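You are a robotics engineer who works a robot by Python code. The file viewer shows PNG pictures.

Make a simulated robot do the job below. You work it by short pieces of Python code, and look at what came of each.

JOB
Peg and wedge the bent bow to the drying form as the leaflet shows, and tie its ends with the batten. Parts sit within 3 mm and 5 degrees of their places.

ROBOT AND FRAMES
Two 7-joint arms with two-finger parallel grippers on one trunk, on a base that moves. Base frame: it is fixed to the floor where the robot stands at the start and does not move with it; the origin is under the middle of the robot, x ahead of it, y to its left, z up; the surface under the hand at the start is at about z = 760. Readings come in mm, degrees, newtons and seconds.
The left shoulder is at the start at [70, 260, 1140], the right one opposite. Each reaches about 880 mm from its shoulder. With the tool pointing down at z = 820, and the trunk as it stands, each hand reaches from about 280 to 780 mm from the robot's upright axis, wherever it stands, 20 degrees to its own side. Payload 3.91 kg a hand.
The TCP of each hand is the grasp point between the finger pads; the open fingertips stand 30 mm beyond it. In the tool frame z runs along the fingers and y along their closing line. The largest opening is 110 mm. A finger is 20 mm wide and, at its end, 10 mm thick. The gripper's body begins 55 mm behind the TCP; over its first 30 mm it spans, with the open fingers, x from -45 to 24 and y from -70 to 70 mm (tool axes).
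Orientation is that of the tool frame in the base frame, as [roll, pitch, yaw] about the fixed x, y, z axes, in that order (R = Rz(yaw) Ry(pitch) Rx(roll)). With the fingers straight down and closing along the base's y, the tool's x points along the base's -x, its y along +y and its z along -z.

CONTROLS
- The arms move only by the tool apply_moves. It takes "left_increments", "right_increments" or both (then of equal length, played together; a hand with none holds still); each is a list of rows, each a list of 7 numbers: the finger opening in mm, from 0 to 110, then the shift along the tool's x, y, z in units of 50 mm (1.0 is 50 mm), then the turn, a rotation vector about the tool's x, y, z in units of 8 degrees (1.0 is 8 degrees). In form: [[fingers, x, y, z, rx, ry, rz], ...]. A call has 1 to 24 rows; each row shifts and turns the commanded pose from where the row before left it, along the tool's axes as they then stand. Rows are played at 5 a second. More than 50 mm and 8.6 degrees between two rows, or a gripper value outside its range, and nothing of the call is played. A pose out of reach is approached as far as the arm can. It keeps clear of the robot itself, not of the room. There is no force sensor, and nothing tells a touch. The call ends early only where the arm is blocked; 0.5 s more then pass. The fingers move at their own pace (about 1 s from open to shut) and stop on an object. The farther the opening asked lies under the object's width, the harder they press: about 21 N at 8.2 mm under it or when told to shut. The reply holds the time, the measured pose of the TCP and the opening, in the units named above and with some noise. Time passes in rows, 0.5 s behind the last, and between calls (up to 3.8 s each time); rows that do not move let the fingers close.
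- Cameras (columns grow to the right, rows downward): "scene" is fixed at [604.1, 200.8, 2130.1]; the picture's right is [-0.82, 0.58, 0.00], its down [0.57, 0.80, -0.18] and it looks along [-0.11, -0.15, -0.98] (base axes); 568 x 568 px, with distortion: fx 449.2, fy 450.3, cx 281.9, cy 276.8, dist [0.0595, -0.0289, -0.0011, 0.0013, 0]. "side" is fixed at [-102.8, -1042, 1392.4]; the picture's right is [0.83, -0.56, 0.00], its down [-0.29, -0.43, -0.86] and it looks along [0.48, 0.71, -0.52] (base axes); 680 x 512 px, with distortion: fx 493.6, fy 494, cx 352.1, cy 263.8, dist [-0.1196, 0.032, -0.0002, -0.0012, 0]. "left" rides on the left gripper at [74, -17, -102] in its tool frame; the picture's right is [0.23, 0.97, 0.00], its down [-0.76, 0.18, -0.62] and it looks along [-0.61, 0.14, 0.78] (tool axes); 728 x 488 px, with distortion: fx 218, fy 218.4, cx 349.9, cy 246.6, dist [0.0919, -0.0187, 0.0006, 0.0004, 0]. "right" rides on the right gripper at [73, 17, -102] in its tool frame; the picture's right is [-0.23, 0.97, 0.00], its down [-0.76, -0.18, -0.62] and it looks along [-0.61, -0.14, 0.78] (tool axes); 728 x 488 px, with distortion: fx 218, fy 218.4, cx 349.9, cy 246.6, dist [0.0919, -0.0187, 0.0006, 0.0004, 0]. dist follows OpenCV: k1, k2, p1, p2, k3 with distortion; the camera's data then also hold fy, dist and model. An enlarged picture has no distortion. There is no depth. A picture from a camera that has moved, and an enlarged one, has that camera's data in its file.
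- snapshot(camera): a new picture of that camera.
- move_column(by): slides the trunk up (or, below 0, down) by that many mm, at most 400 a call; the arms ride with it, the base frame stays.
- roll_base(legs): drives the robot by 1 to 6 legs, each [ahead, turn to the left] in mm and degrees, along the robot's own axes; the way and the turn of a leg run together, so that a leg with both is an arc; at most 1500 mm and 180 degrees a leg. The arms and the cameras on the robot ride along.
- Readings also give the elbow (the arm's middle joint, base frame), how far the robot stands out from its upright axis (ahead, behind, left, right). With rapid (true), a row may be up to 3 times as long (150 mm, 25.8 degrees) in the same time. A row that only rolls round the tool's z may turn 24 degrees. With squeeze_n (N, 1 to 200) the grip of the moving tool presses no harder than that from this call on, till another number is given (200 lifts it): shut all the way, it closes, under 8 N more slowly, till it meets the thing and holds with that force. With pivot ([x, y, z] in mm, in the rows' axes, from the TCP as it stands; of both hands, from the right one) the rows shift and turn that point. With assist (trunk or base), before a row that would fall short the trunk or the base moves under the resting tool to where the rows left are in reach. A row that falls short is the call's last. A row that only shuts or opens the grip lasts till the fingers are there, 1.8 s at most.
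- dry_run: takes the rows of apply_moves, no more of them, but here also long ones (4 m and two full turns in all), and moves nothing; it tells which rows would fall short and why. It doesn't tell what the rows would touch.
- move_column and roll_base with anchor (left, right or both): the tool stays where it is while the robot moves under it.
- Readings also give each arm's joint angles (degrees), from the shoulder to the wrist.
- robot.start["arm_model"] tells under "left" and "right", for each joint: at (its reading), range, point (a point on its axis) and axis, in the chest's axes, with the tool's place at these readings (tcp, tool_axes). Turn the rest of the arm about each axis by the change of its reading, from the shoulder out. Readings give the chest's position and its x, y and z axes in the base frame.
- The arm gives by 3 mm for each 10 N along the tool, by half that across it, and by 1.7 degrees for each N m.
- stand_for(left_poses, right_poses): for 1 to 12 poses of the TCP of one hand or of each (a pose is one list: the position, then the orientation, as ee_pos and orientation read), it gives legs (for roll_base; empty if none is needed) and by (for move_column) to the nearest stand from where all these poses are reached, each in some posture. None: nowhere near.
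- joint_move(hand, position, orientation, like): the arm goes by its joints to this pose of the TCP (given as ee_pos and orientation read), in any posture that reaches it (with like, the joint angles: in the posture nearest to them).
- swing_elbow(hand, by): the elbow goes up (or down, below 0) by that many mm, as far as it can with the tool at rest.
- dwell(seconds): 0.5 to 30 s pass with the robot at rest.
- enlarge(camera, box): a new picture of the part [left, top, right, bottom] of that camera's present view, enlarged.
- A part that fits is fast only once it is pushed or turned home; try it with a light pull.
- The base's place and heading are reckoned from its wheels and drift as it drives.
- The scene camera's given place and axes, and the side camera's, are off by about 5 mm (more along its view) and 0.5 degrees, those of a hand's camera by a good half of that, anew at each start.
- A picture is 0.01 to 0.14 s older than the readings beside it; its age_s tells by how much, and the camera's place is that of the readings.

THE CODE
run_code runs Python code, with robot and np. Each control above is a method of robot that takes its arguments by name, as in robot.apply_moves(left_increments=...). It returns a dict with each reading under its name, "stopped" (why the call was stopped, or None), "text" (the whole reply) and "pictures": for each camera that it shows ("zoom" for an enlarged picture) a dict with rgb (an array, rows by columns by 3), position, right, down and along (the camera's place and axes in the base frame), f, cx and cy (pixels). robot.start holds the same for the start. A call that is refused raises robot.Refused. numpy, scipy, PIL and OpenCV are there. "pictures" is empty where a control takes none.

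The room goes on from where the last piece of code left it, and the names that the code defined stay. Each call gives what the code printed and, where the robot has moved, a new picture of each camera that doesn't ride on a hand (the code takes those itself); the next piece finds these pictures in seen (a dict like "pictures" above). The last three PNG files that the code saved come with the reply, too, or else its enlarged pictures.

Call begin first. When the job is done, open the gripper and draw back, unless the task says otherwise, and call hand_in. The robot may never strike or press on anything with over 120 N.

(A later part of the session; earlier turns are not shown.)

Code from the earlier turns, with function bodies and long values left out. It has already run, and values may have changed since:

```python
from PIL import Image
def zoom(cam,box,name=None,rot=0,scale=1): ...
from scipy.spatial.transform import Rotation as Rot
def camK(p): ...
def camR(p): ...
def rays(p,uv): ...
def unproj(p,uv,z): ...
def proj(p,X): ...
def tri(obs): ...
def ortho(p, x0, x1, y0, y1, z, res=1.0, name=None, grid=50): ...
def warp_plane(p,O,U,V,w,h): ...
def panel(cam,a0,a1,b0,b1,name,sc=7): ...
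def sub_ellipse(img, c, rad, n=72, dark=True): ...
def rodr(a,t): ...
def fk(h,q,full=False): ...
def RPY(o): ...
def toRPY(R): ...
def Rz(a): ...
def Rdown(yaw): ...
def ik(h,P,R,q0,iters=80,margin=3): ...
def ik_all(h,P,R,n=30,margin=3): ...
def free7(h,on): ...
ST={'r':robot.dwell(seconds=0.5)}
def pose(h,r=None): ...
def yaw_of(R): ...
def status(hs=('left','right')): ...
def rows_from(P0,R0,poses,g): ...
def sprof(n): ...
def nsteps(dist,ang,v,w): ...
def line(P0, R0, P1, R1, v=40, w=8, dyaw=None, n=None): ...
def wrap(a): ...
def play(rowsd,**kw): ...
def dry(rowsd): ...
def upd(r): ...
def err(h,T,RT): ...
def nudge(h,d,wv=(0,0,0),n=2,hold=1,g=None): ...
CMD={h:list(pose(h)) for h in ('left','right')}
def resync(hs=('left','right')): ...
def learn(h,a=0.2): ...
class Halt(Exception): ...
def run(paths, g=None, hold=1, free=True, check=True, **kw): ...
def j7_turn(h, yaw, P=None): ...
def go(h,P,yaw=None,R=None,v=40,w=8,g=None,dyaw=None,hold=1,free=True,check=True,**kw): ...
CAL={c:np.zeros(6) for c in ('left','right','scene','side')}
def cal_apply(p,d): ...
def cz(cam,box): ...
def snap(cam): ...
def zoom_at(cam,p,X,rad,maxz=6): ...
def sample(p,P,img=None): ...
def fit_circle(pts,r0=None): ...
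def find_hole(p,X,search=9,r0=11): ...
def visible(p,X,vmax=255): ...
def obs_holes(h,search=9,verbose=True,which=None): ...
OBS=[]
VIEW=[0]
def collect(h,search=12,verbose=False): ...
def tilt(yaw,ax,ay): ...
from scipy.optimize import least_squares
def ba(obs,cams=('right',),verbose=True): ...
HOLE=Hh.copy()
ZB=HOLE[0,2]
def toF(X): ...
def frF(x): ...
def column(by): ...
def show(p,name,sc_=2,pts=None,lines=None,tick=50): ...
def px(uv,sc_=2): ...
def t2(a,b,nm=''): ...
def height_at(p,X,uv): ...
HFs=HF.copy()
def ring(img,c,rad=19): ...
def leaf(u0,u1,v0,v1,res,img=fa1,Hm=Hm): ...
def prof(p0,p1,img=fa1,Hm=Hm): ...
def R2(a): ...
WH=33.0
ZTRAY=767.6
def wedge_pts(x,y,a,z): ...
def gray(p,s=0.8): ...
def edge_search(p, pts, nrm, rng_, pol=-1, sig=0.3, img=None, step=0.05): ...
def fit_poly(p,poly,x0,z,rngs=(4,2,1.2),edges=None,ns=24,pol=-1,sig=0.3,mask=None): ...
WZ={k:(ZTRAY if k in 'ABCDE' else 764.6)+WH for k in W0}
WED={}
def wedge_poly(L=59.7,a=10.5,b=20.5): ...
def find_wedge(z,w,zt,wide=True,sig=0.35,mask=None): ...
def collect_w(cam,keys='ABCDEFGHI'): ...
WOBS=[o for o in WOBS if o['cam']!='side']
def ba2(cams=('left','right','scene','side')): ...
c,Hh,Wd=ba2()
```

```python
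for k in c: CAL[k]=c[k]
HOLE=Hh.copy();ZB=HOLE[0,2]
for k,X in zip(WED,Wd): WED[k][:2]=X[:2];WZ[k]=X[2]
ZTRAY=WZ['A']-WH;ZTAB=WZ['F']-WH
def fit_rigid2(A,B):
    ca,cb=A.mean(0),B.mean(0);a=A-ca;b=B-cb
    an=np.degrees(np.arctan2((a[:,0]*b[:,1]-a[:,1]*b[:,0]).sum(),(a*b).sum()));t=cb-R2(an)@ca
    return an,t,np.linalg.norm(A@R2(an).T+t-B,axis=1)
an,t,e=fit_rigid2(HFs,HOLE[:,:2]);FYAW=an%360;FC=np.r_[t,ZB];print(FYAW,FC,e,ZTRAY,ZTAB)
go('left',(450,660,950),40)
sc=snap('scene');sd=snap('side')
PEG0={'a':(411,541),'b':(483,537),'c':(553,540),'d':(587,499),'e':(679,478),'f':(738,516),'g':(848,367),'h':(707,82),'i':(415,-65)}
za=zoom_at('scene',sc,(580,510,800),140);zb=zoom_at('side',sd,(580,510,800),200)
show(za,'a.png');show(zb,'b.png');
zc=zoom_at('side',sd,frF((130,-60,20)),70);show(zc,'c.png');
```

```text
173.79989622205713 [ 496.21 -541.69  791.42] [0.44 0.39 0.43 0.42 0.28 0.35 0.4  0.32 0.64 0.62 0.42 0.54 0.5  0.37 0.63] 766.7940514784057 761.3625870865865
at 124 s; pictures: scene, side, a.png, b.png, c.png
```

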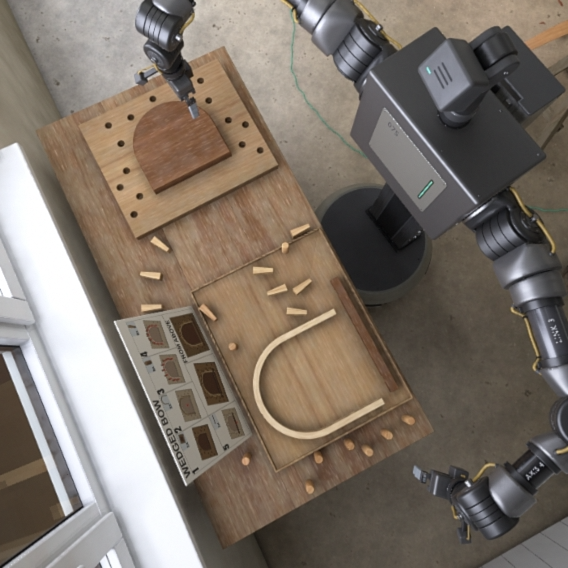

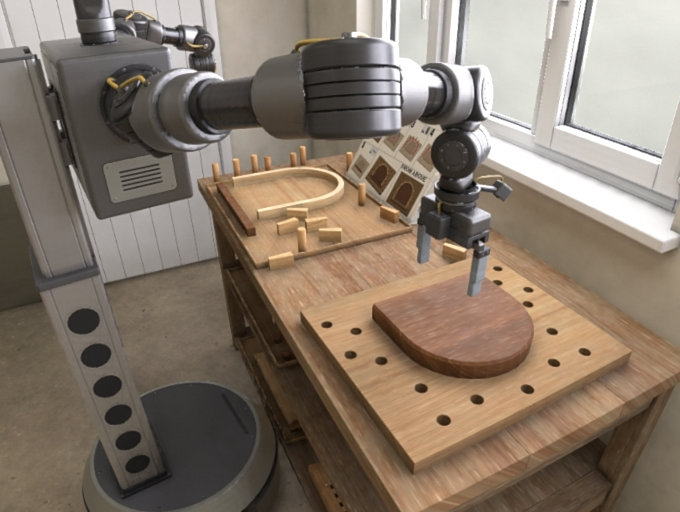

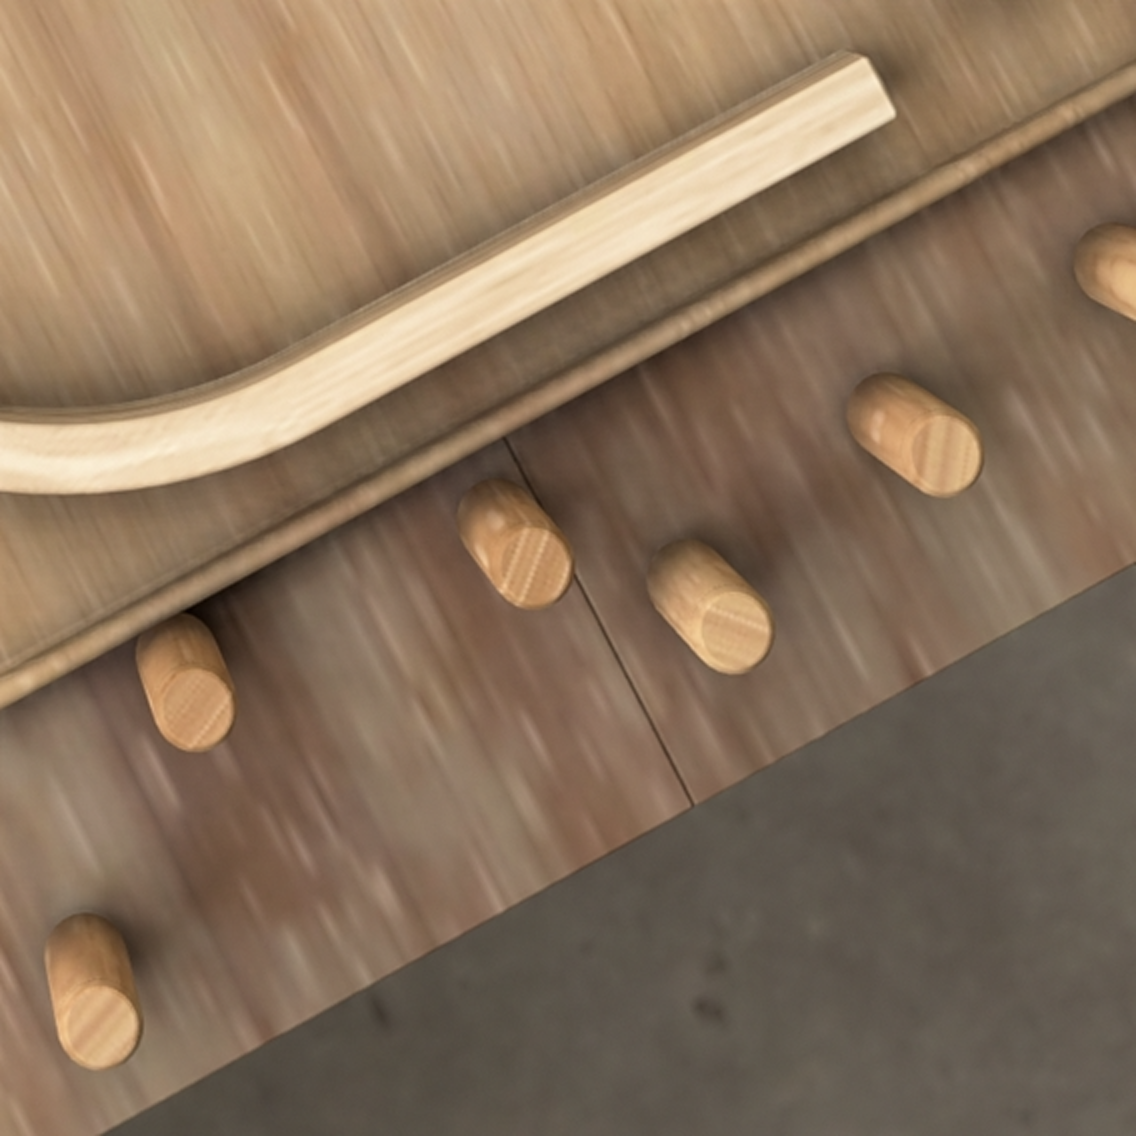

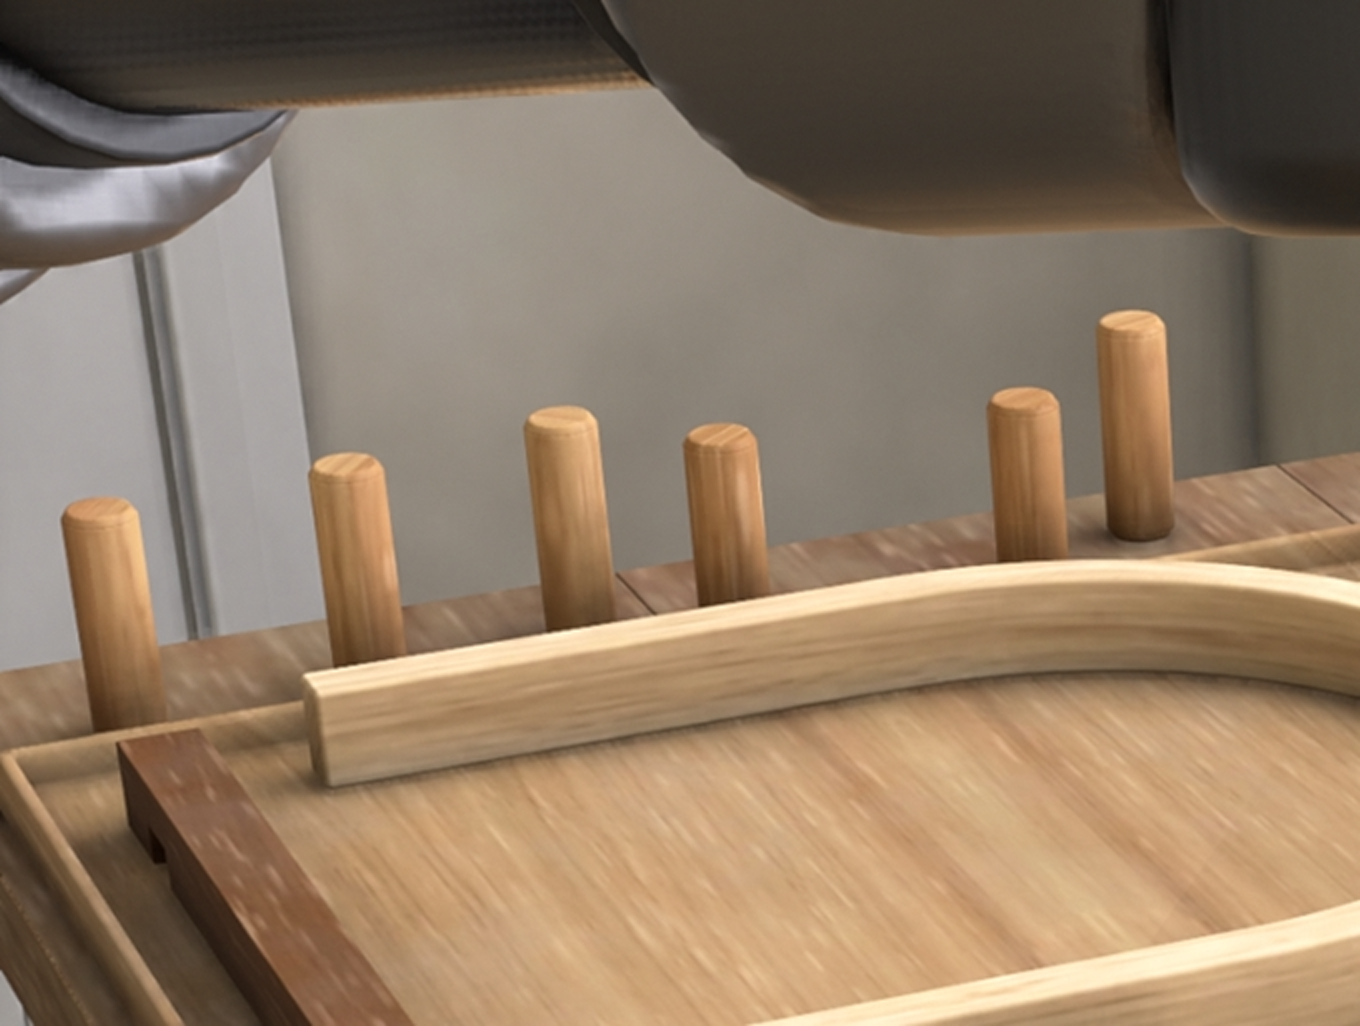

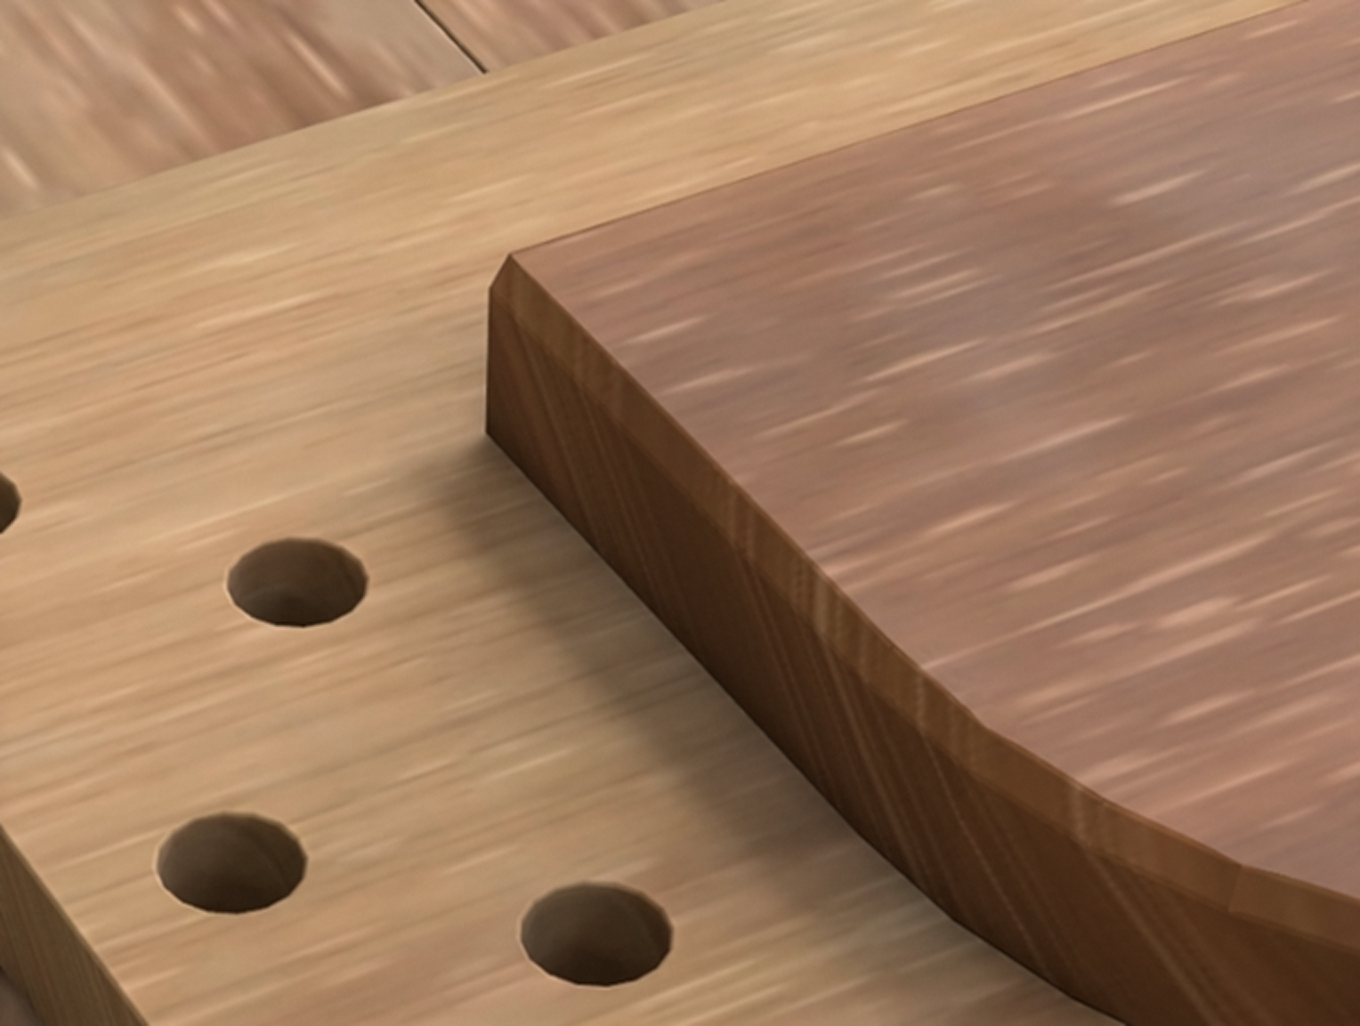

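```python
for nm,a,b in [('f',(104,1026),(1132,320)),('e',(198,708),(1024,398)),('d',(535,566),(720,435)),('c',(735,631),(561,417)),('b',(945,453),(346,464))]: X=t2(a,b,nm)
Xf=t2((104,1026),(1132,320));print('bottom approx',height_at(zb,Xf,px((1141,528))))
t2((866,57),(317,689),'bow end in');t2((896,113),(303,676),'bow end out')
B=unproj(zc,[px((486,432))],ZB)[0];print('form corner',toF(B),height_at(zc,B,px((489,288)))-ZB)
for zz in (34,35,36,37):print(zz,toF(unproj(zc,[px((511,254))],ZB+zz)[0]))
print(toF(unproj(zc,px([(600,553),(750,715),(880,850),(950,915),(1072,996)]),ZB)))
# bow model
def bow_poly(ri=134.3,ro=152.2,L=174.5,n=24):
    th=np.linspace(0,np.pi,n+1)
    return np.r_[[[ro,-L]],np.c_[ro*np.cos(th),ro*np.sin(th)],[[-ro,-L]],[[-ri,-L]],np.c_[ri*np.cos(th[::-1]),ri*np.sin(th[::-1])],[[ri,-L]]]
def bow_samples(ri=134.3,ro=152.2,L=174.5,ds=4):
    P=[];N=[];E=[]
    for r,sg,e in ((ro,1,0),(ri,-1,3)):
        for v in np.arange(-L+4,0,ds):
            P+=[(r,v),(-r,v)];N+=[(sg,0),(-sg,0)];E+=[e,e+2]
        for t in np.arange(0,np.pi,ds/r): P.append((r*np.cos(t),r*np.sin(t)));N.append((sg*np.cos(t),sg*np.sin(t)));E.append(e+1)
    for u in np.linspace(ri+4,ro-4,6): P+=[(u,-L),(-u,-L)];N+=[(0,-1),(0,-1)];E+=[6,7]
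    return np.array(P),np.array(N),np.array(E)
def fit_samples(p,L,N,E,x0,z,rngs=(4,2,1.5),pol=-1,sig=0.5,img=None):
    x=np.array(x0,float)
    for rg in rngs:
        Rr=R2(x[2]);P=L@Rr.T+x[:2];Nn=N@Rr.T
        s,st=edge_search(p,np.c_[P,np.full(len(P),z)],np.c_[Nn,np.zeros(len(P))],rg,pol,sig,img)
        w=(st>0.2*np.median(st[st>0])).astype(float)
        rel=P-x[:2];J=np.c_[Nn,(rel[:,0]*Nn[:,1]-rel[:,1]*Nn[:,0])*np.pi/180,np.ones(len(P))];ww=w.copy()
        for it in range(8):
            dx=np.linalg.solve((J*ww[:,None]).T@J+np.diag([1e-3,1e-3,1e-3,0.5]),(J*ww[:,None]).T@s);res=s-J@dx;ww=w/(1+(res/0.5)**2)
        x=x+dx[:3]
    return x,dict(grow=round(float(dx[3]),2),inl=round(float(((np.abs(res)<0.7)&(w>0)).mean()),2),per={int(k):round(float(np.median((res+dx[3])[(E==k)&(w>0)])),2) for k in sorted(set(E)) if ((E==k)&(w>0)).any()})
z=zoom_at('scene',sc,(570,300,796),230)
BH=30.
x,q=fit_samples(z,*bow_samples(),(591,290,-97.3),ZTRAY+BH-1,(6,3,2));print(x,q);BOW=x
def bow3(x,z): q=bow_poly()@R2(x[2]).T+x[:2];q=np.r_[q,q[:1]];return np.c_[q,np.full(len(q),z)]
show(z,'a.png',lines=[bow3(x,ZTRAY+BH-1)]);
```

```text
f [742.92 523.74 828.48] [1.78 1.43]
e [678.79 475.81 828.52] [1.32 1.11]
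d [587.69 497.48 828.35] [1.19 1.03]
c [555.21 539.53 828.36] [1.32 1.14]
b [484.71 535.68 828.6 ] [1.36 1.21]
 [742.92 523.74 828.48] [1.78 1.43]
bottom approx 760.1043170579129
bow end in [436.92 451.56 795.89] [0.61 0.59]
bow end out [439.04 468.01 794.08] [0.92 0.88]
form corner [ 133.74 -114.4     0.  ] 30.004454730150314
34 [ 128.63 -116.32   34.  ]
35 [ 129.35 -115.13   35.  ]
36 [ 130.06 -113.94   36.  ]
37 [ 130.78 -112.75   37.  ]
[[133.43 -77.5    0.  ]
 [133.41 -31.44   0.  ]
 [132.71   4.82   0.  ]
 [131.4   22.05   0.  ]
 [125.25  45.3    0.  ]]
[592.1  293.03 -97.9 ] {'grow': -0.31, 'inl': 0.63, 'per': {0: 0.89, 1: -0.15, 2: 0.54, 3: -1.02, 4: -0.4, 5: -0.99, 6: 1.04, 7: 1.27}}
at 124 s; pictures: a.png
```

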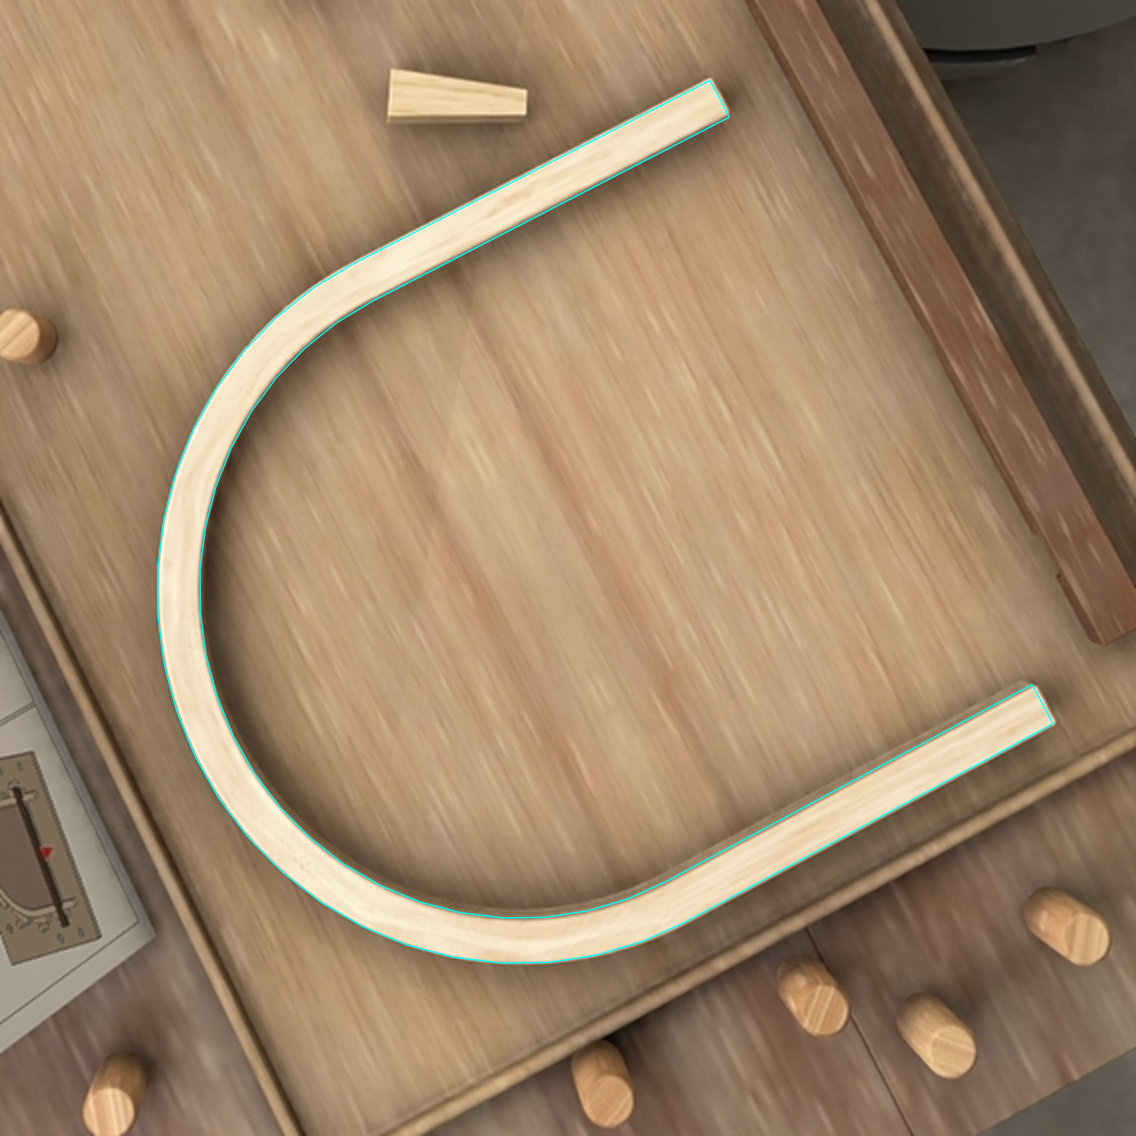

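```python
PH=67.0
PEG={k:np.array(v,float) for k,v in {'a':(412,540),'b':(484.7,535.7),'c':(555.2,539.5),'d':(587.7,497.5),'e':(678.8,475.8),'f':(742.9,523.7),'g':(846,367),'h':(707,82),'i':(413,-66)}.items()}
def reach(h,base,P,yaw=0,zc=1210,margin=2,free=True):
    p=R2(-base[2])@(np.array(P[:2])-base[:2]);free7(h,free)
    try:
        for q0 in ([105,42,-120,100,-65,8,0],[90,10,-100,90,-50,10,0]):
            q,ok=ik(h,np.r_[p,P[2]-zc],Rdown(yaw-base[2]),q0,50,margin)
            if ok and q[2]<0: return q
    finally: free7(h,False)
    return None
def rs(h,base,P,zs=(828,915),yaw=0): return ''.join('+' if reach(h,np.array(base,float),(P[0],P[1],z),yaw) is not None else '-' for z in zs)
relay=[(x,y) for y in (-150,-220,-285) for x in (380,450,520,590)]
for base in [(22,190,-35),(22,190,-40),(18,150,-35),(18,150,-40),(18,150,-45)]:
    print(base,{k:rs('left',base,v) for k,v in PEG.items()},[rs('left',base,v) for v in relay])
def bowpt(x,uv): return x[:2]+R2(x[2])@np.array(uv)
GL=(-143.8,-163);GR=(84.2,116.6)
for base in [(22,190,10),(22,190,20),(18,150,15),(18,150,22)]:
    print(base,rs('left',base,bowpt(BOW,GL),(805,900,940)),rs('right',base,bowpt(BOW,GR),(805,900,940)),'G',rs('right',base,WED['G']))
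BT=np.r_[frF((0,26,0))[:2],FYAW]
for base in [(-22,-200,-35),(-22,-200,-28),(-25,-230,-32)]:
    print(base,rs('left',base,bowpt(BT,GL),(830,900,940)),rs('right',base,bowpt(BT,GR),(830,900,940)))
for base in [(-22,-200,0),(-22,-200,5),(-22,-200,10),(-18,-160,5),(-18,-160,10)]:
    print(base,[rs('right',base,HOLE[i],(835,915)) for i in range(9)],[rs('right',base,v) for v in relay])
```

```text
(22, 190, -35) {'a': '+-', 'b': '++', 'c': '++', 'd': '++', 'e': '++', 'f': '++', 'g': '++', 'h': '++', 'i': '++'} ['++', '++', '++', '++', '--', '--', '--', '--', '--', '--', '--', '--']
(22, 190, -40) {'a': '+-', 'b': '++', 'c': '++', 'd': '++', 'e': '++', 'f': '++', 'g': '++', 'h': '++', 'i': '++'} ['++', '++', '++', '++', '++', '++', '-+', '--', '--', '--', '--', '--']
(18, 150, -35) {'a': '++', 'b': '++', 'c': '++', 'd': '++', 'e': '++', 'f': '++', 'g': '++', 'h': '++', 'i': '++'} ['++', '++', '++', '++', '++', '++', '++', '--', '--', '--', '--', '--']
(18, 150, -40) {'a': '++', 'b': '++', 'c': '++', 'd': '++', 'e': '++', 'f': '++', 'g': '++', 'h': '++', 'i': '++'} ['++', '++', '++', '++', '++', '++', '++', '-+', '--', '--', '--', '--']
(18, 150, -45) {'a': '++', 'b': '++', 'c': '++', 'd': '++', 'e': '++', 'f': '++', 'g': '++', 'h': '++', 'i': '++'} ['++', '++', '++', '++', '++', '++', '++', '++', '++', '++', '-+', '--']
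(22, 190, 10) +++ +++ G --
(22, 190, 20) +++ +++ G --
(18, 150, 15) +++ +++ G --
(18, 150, 22) +++ +++ G --
(-22, -200, -35) +++ +++
(-22, -200, -28) --- +++
(-25, -230, -32) +++ +++
(-22, -200, 0) ['++', '++', '++', '++', '++', '++', '++', '-+', '-+'] ['++', '++', '++', '--', '++', '++', '++', '++', '++', '++', '++', '++']
(-22, -200, 5) ['+-', '+-', '++', '++', '++', '++', '++', '++', '++'] ['++', '++', '++', '++', '++', '++', '++', '++', '++', '++', '++', '++']
(-22, -200, 10) ['+-', '+-', '++', '+-', '++', '++', '++', '++', '++'] ['++', '++', '++', '++', '++', '++', '++', '++', '++', '++', '++', '++']
(-18, -160, 5) ['+-', '+-', '++', '++', '++', '++', '++', '++', '++'] ['++', '++', '++', '++', '++', '++', '++', '++', '++', '++', '++', '++']
(-18, -160, 10) ['+-', '+-', '++', '++', '++', '++', '++', '++', '++'] ['++', '++', '++', '++', '++', '++', '++', '++', '++', '++', '++', '++']
at 124 s; pictures: none, as the robot has not moved
```

```python
DR=np.zeros(3)
def r2w(P): return Rz(DR[2])@np.array(P,float)+np.array([DR[0],DR[1],0])
def pose(h,r=None):
    r=r or ST['r']; return r2w(r[h+'_ee_pos']),Rz(DR[2])@RPY(r[h+'_orientation'])
def mkpic(p,cam):
    q=cal_apply(p,CAL[cam]);q['raw']={k:v for k,v in p.items() if k!='rgb'};q['cam']=cam
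    if cam in('left','right'):
        q['position']=r2w(q['position'])
        for k in('right','down','along'): q[k]=Rz(DR[2])@q[k]
        q['tcp']=pose(cam)
    return q
def cz(cam,box): return mkpic(robot.enlarge(camera=cam,box=[int(round(b)) for b in box])['pictures']['zoom'],cam)
def snap(cam): return mkpic(robot.snapshot(camera=cam)['pictures'][cam],cam)
def base_pose():
    r=ST['r'];A=np.array(r['chest axes']);c=r2w(r['chest position'])
    return np.array([c[0],c[1],np.degrees(np.arctan2(A[0,1],A[0,0]))+DR[2]])
def b2w(P):
    b=base_pose();return np.r_[R2(b[2])@np.array(P[:2],float)+b[:2],P[2]]
def w2b(P):
    b=base_pose();return np.r_[R2(-b[2])@(np.array(P[:2],float)-b[:2]),P[2]]
def drive(legs):
    b0=base_pose();old={h:(w2b(CMD[h][0]),Rz(-b0[2])@CMD[h][1]) for h in CMD}
    r=upd(robot.roll_base(legs=[[float(a),float(b)] for a,b in legs]));st=r.get('stopped')
    upd(robot.dwell(seconds=0.6));b=base_pose()
    resync();print('base',b,ST['r']['robot x, y, heading'])
    if st: raise Halt(st)
def shift_world(an,t):
    # true = R(an)*believed + t
    DR[:2]=R2(an)@DR[:2]+t;DR[2]+=an
    for h in CMD: CMD[h]=[Rz(an)@CMD[h][0]+np.r_[t,0],Rz(an)@CMD[h][1]]
def status(hs=('left','right')):
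    r=ST['r']
    for h in hs:
        P,R=pose(h);print(h,P,toRPY(R),'w',r[h+'_gripper_width'],'q',r[h+'_joint angles'])
    print('base',base_pose(),'chest z',r['chest position'][2],'t',r['time'])
go('left',(430,300,980),0);go('right',(430,-300,980),0)
print(ST['r']['stands out'])
drive([(0,-96.4),(-150,0),(0,53.4)]);status();print(ST['r']['chest axes'])
```

```text
[531.0, 284.0, 582.0, 578.0]
STOPPED: stopped in leg 1: the robot was blocked (the scanner: something stands in the base's way); the commanded pose is now the measured one
base [  0.4    0.4  -74.18] [0.8, -1.0, -74.1]
Traceback (most recent call last):
  File "code33", line 38, in <module>
    drive([(0,-96.4),(-150,0),(0,53.4)]);status();print(ST['r']['chest axes'])
    ~~~~~^^^^^^^^^^^^^^^^^^^^^^^^^^^^^^^
  File "code33", line 26, in drive
    if st: raise Halt(st)
           ^^^^^^^^^^^^^^
Halt: stopped in leg 1: the robot was blocked (the scanner: something stands in the base's way); the commanded pose is now the measured one
at 138 s; pictures: scene, side
```

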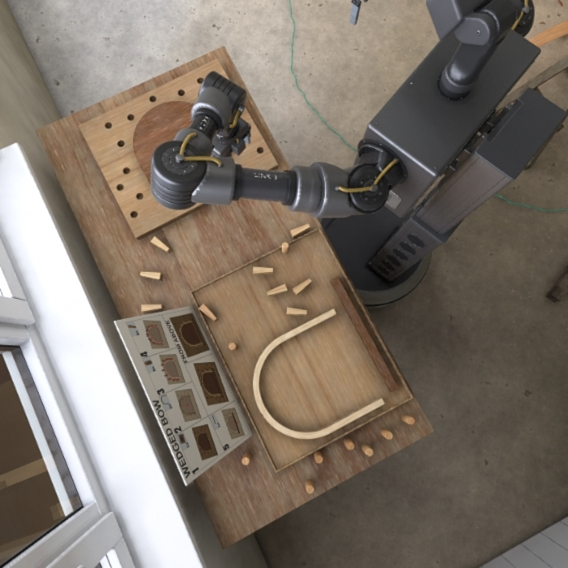

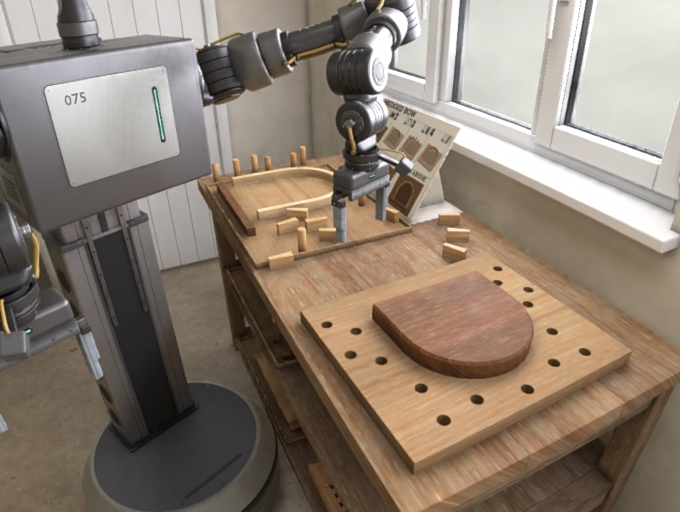

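```python
status();print(ST['r']['stands out'])
z=cz('side',[60,290,360,512]);show(z,'a.png',1.6)
z=cz('scene',[290,160,460,330]);
th=np.linspace(0,2*np.pi,100)
show(z,'b.png',1.8,lines=[np.c_[r_*np.cos(th),r_*np.sin(th),np.full(100,z_)] for r_,z_ in ((260,100),)]);
```

```text
left [ 406.1 -331.2  977.7] [-179.9    0.   -74.2] w 110.1 q [115.4, 44.1, -120.1, 126.9, -70.0, 7.3, -10.7]
right [-169.9 -495.4  980.4] [-179.7   -0.2  -74.3] w 109.9 q [118.8, 42.8, -125.4, 127.1, -65.6, 7.7, -10.3]
base [  0.4    0.4  -74.18] chest z 1210.4 t 137.8
[531.0, 284.0, 582.0, 578.0]
at 138 s; pictures: a.png, b.png
```

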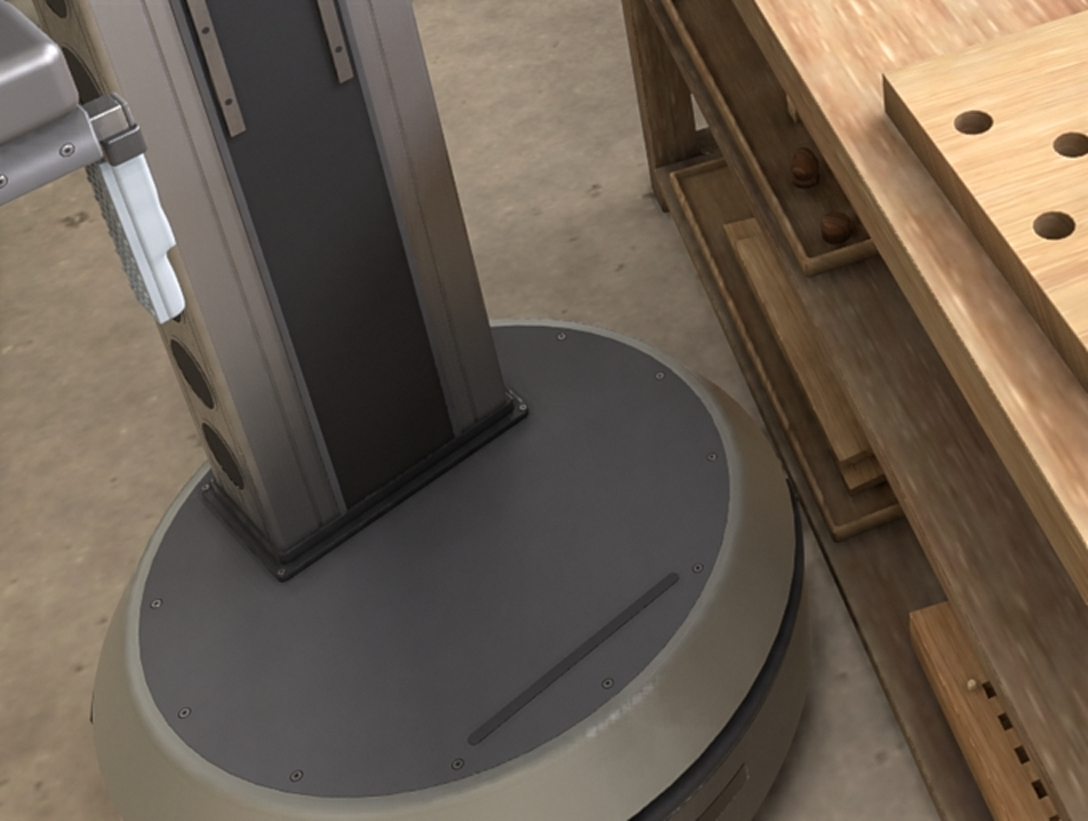

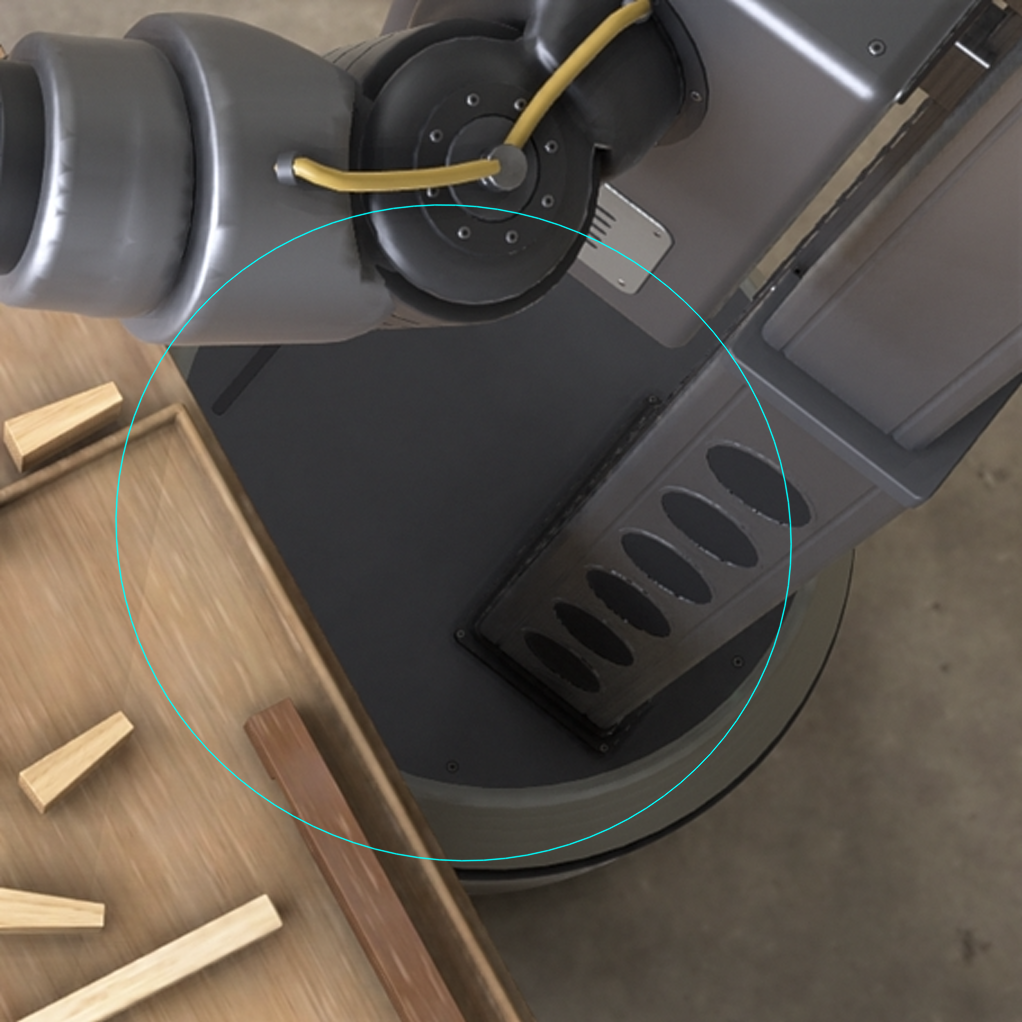

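```python
drive([(-200,0),(0,31.2),(75,0)]);status();print(ST['r']['chest axes'])
```

```text
base [ -0.5  140.8  -43.85] [0.7, 139.4, -44.0]
left [518.3  59.  978.9] [-179.9   -0.1  -43.8] w 110.1 q [115.4, 44.2, -120.1, 126.9, -70.1, 7.3, -10.8]
right [ 102.4 -373.7  979.8] [-179.9   -0.3  -44.1] w 109.9 q [118.8, 42.8, -125.3, 127.1, -65.7, 7.7, -10.2]
base [ -0.5  140.8  -43.85] chest z 1210.7 t 142.8
[[0.7212, -0.6927, 0.0008], [0.6927, 0.7212, 0.0], [-0.0006, 0.0005, 1.0]]
at 143 s; pictures: scene, side
```

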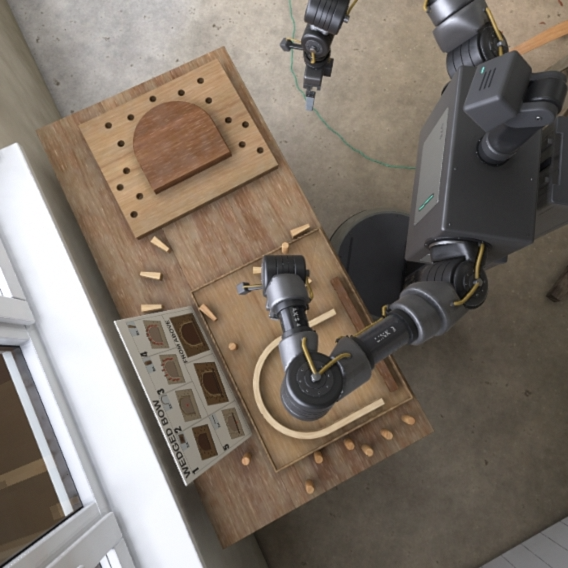

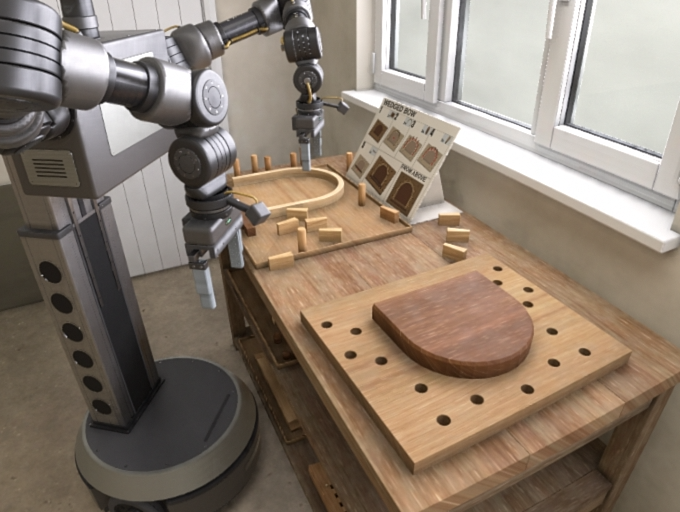

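```python
def see_wedges(h,keys,wide=True):
    upd(robot.dwell(seconds=0.5));p=snap(h);out={}
    for k in keys:
        if not all(visible(p,c_,250) for c_ in wedge_pts(*WED[k],WZ[k])): continue
        z=zoom_at(h,p,np.r_[WED[k][:2],WZ[k]],48);x,q=find_wedge(z,WED[k],WZ[k],wide)
        ok=q['inl']>0.8 and abs(q['grow'])<0.6
        print(k,x-WED[k],q['inl'],q['grow'],ok)
        if ok: out[k]=x
    return out
def apply_reg(A,B,dang=None):
    # A believed, B true
    A=np.array(A);B=np.array(B);an,t,e=fit_rigid2(A,B)
    if dang is not None:
        an=dang;t=B.mean(0)-R2(an)@A.mean(0);e=np.linalg.norm(A@R2(an).T+t-B,axis=1)
    shift_world(an,t);print('reg',round(an,2),B.mean(0)-A.mean(0),'res',e,'DR',DR)
o1=see_wedges('left','ABCDEF')
go('left',(640,0,960),-20)
o2=see_wedges('left','BCDEHI')
A=[o1[k][:2] for k in o1]+[o2[k][:2] for k in o2];B=[WED[k][:2] for k in o1]+[WED[k][:2] for k in o2]
apply_reg(A,B)
Image.fromarray(snap('left')['rgb']).save('a.png')
```

```text
A [-0.98  2.69  0.31] 1.0 0.03 True
B [-1.22  3.09  0.01] 1.0 0.1 True
C [-0.99  2.88  0.05] 0.97 0.09 True
D [-0.77  2.61 -0.02] 1.0 0.09 True
F [0.04 2.57 0.  ] 1.0 -0.03 True
E [-1.44  3.08  0.3 ] 1.0 0.06 True
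reg -0.12 [ 0.89 -2.82] res [0.03 0.3  0.07 0.23 0.74 0.65] DR [ 0.89 -1.79 -0.12]
at 145 s; pictures: scene, side, a.png
```

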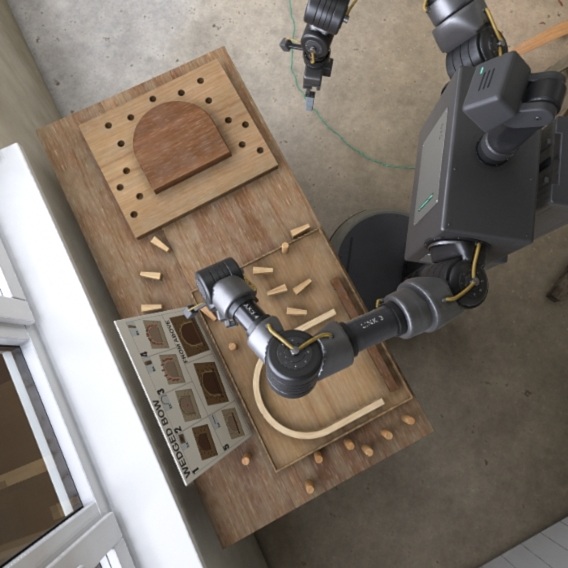

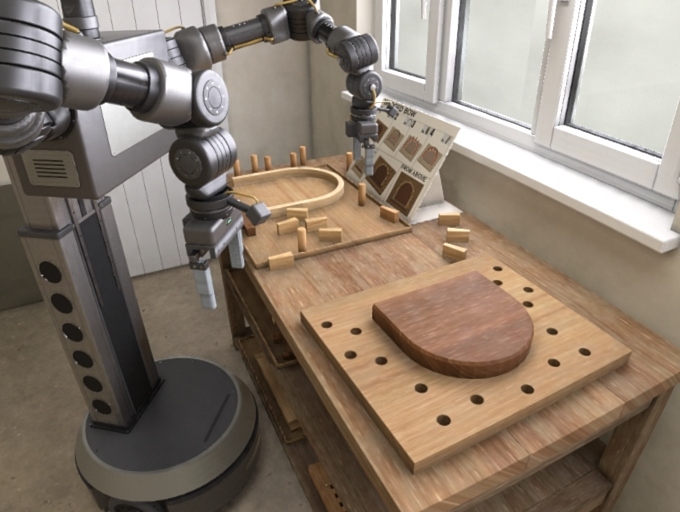

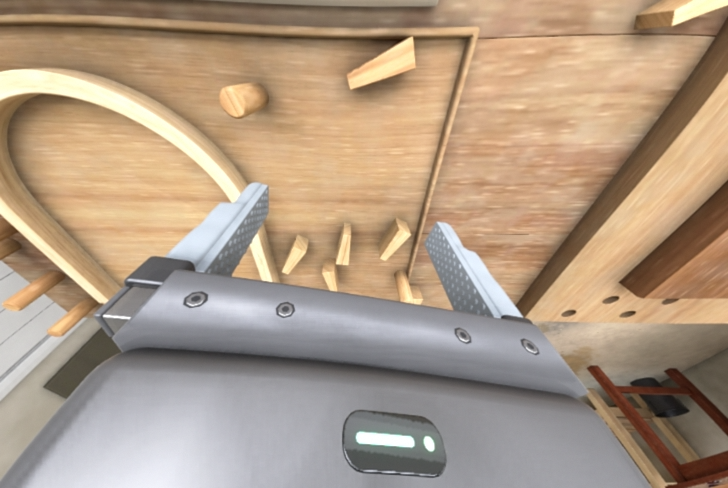

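```python
PZ={k:(ZTRAY if k in 'hi' else ZTAB) for k in PEG}
go('left',np.r_[PEG['h'],PZ['h']+PH+50],-90,g=46)
upd(robot.dwell(seconds=0.5));p=snap('left')
def peg_rings(base,axis=(0,0,1),r=10.2,c=2.0,c2=3.0,H=None,n=60):
    H=H or PH;a=np.array(axis,float);a/=np.linalg.norm(a);e1=np.cross(a,[0.3,1,0.01]);e1/=np.linalg.norm(e1);e2=np.cross(a,e1)
    th=np.linspace(0,2*np.pi,n+1);C=np.outer(np.cos(th),e1)+np.outer(np.sin(th),e2)
    return [np.array(base)+a*z_+C*r_ for z_,r_ in ((0,r-c),(c2,r),(H-c2,r),(H,r-c))]
z=zoom_at('left',p,np.r_[PEG['h'],PZ['h']+38],36)
show(z,'a.png',2);show(z,'b.png',2,lines=peg_rings(np.r_[PEG['h'],PZ['h']]));status(['left'])
```

```text
left [706.86  81.75 881.8 ] [179.9    0.   -89.62] w 46.0 q [101.2, 47.3, -126.1, 83.7, -63.1, 10.6, -99.3]
base [  1.48 138.51 -43.96] chest z 1212.2 t 148.3
at 148 s; pictures: scene, side, a.png, b.png
```

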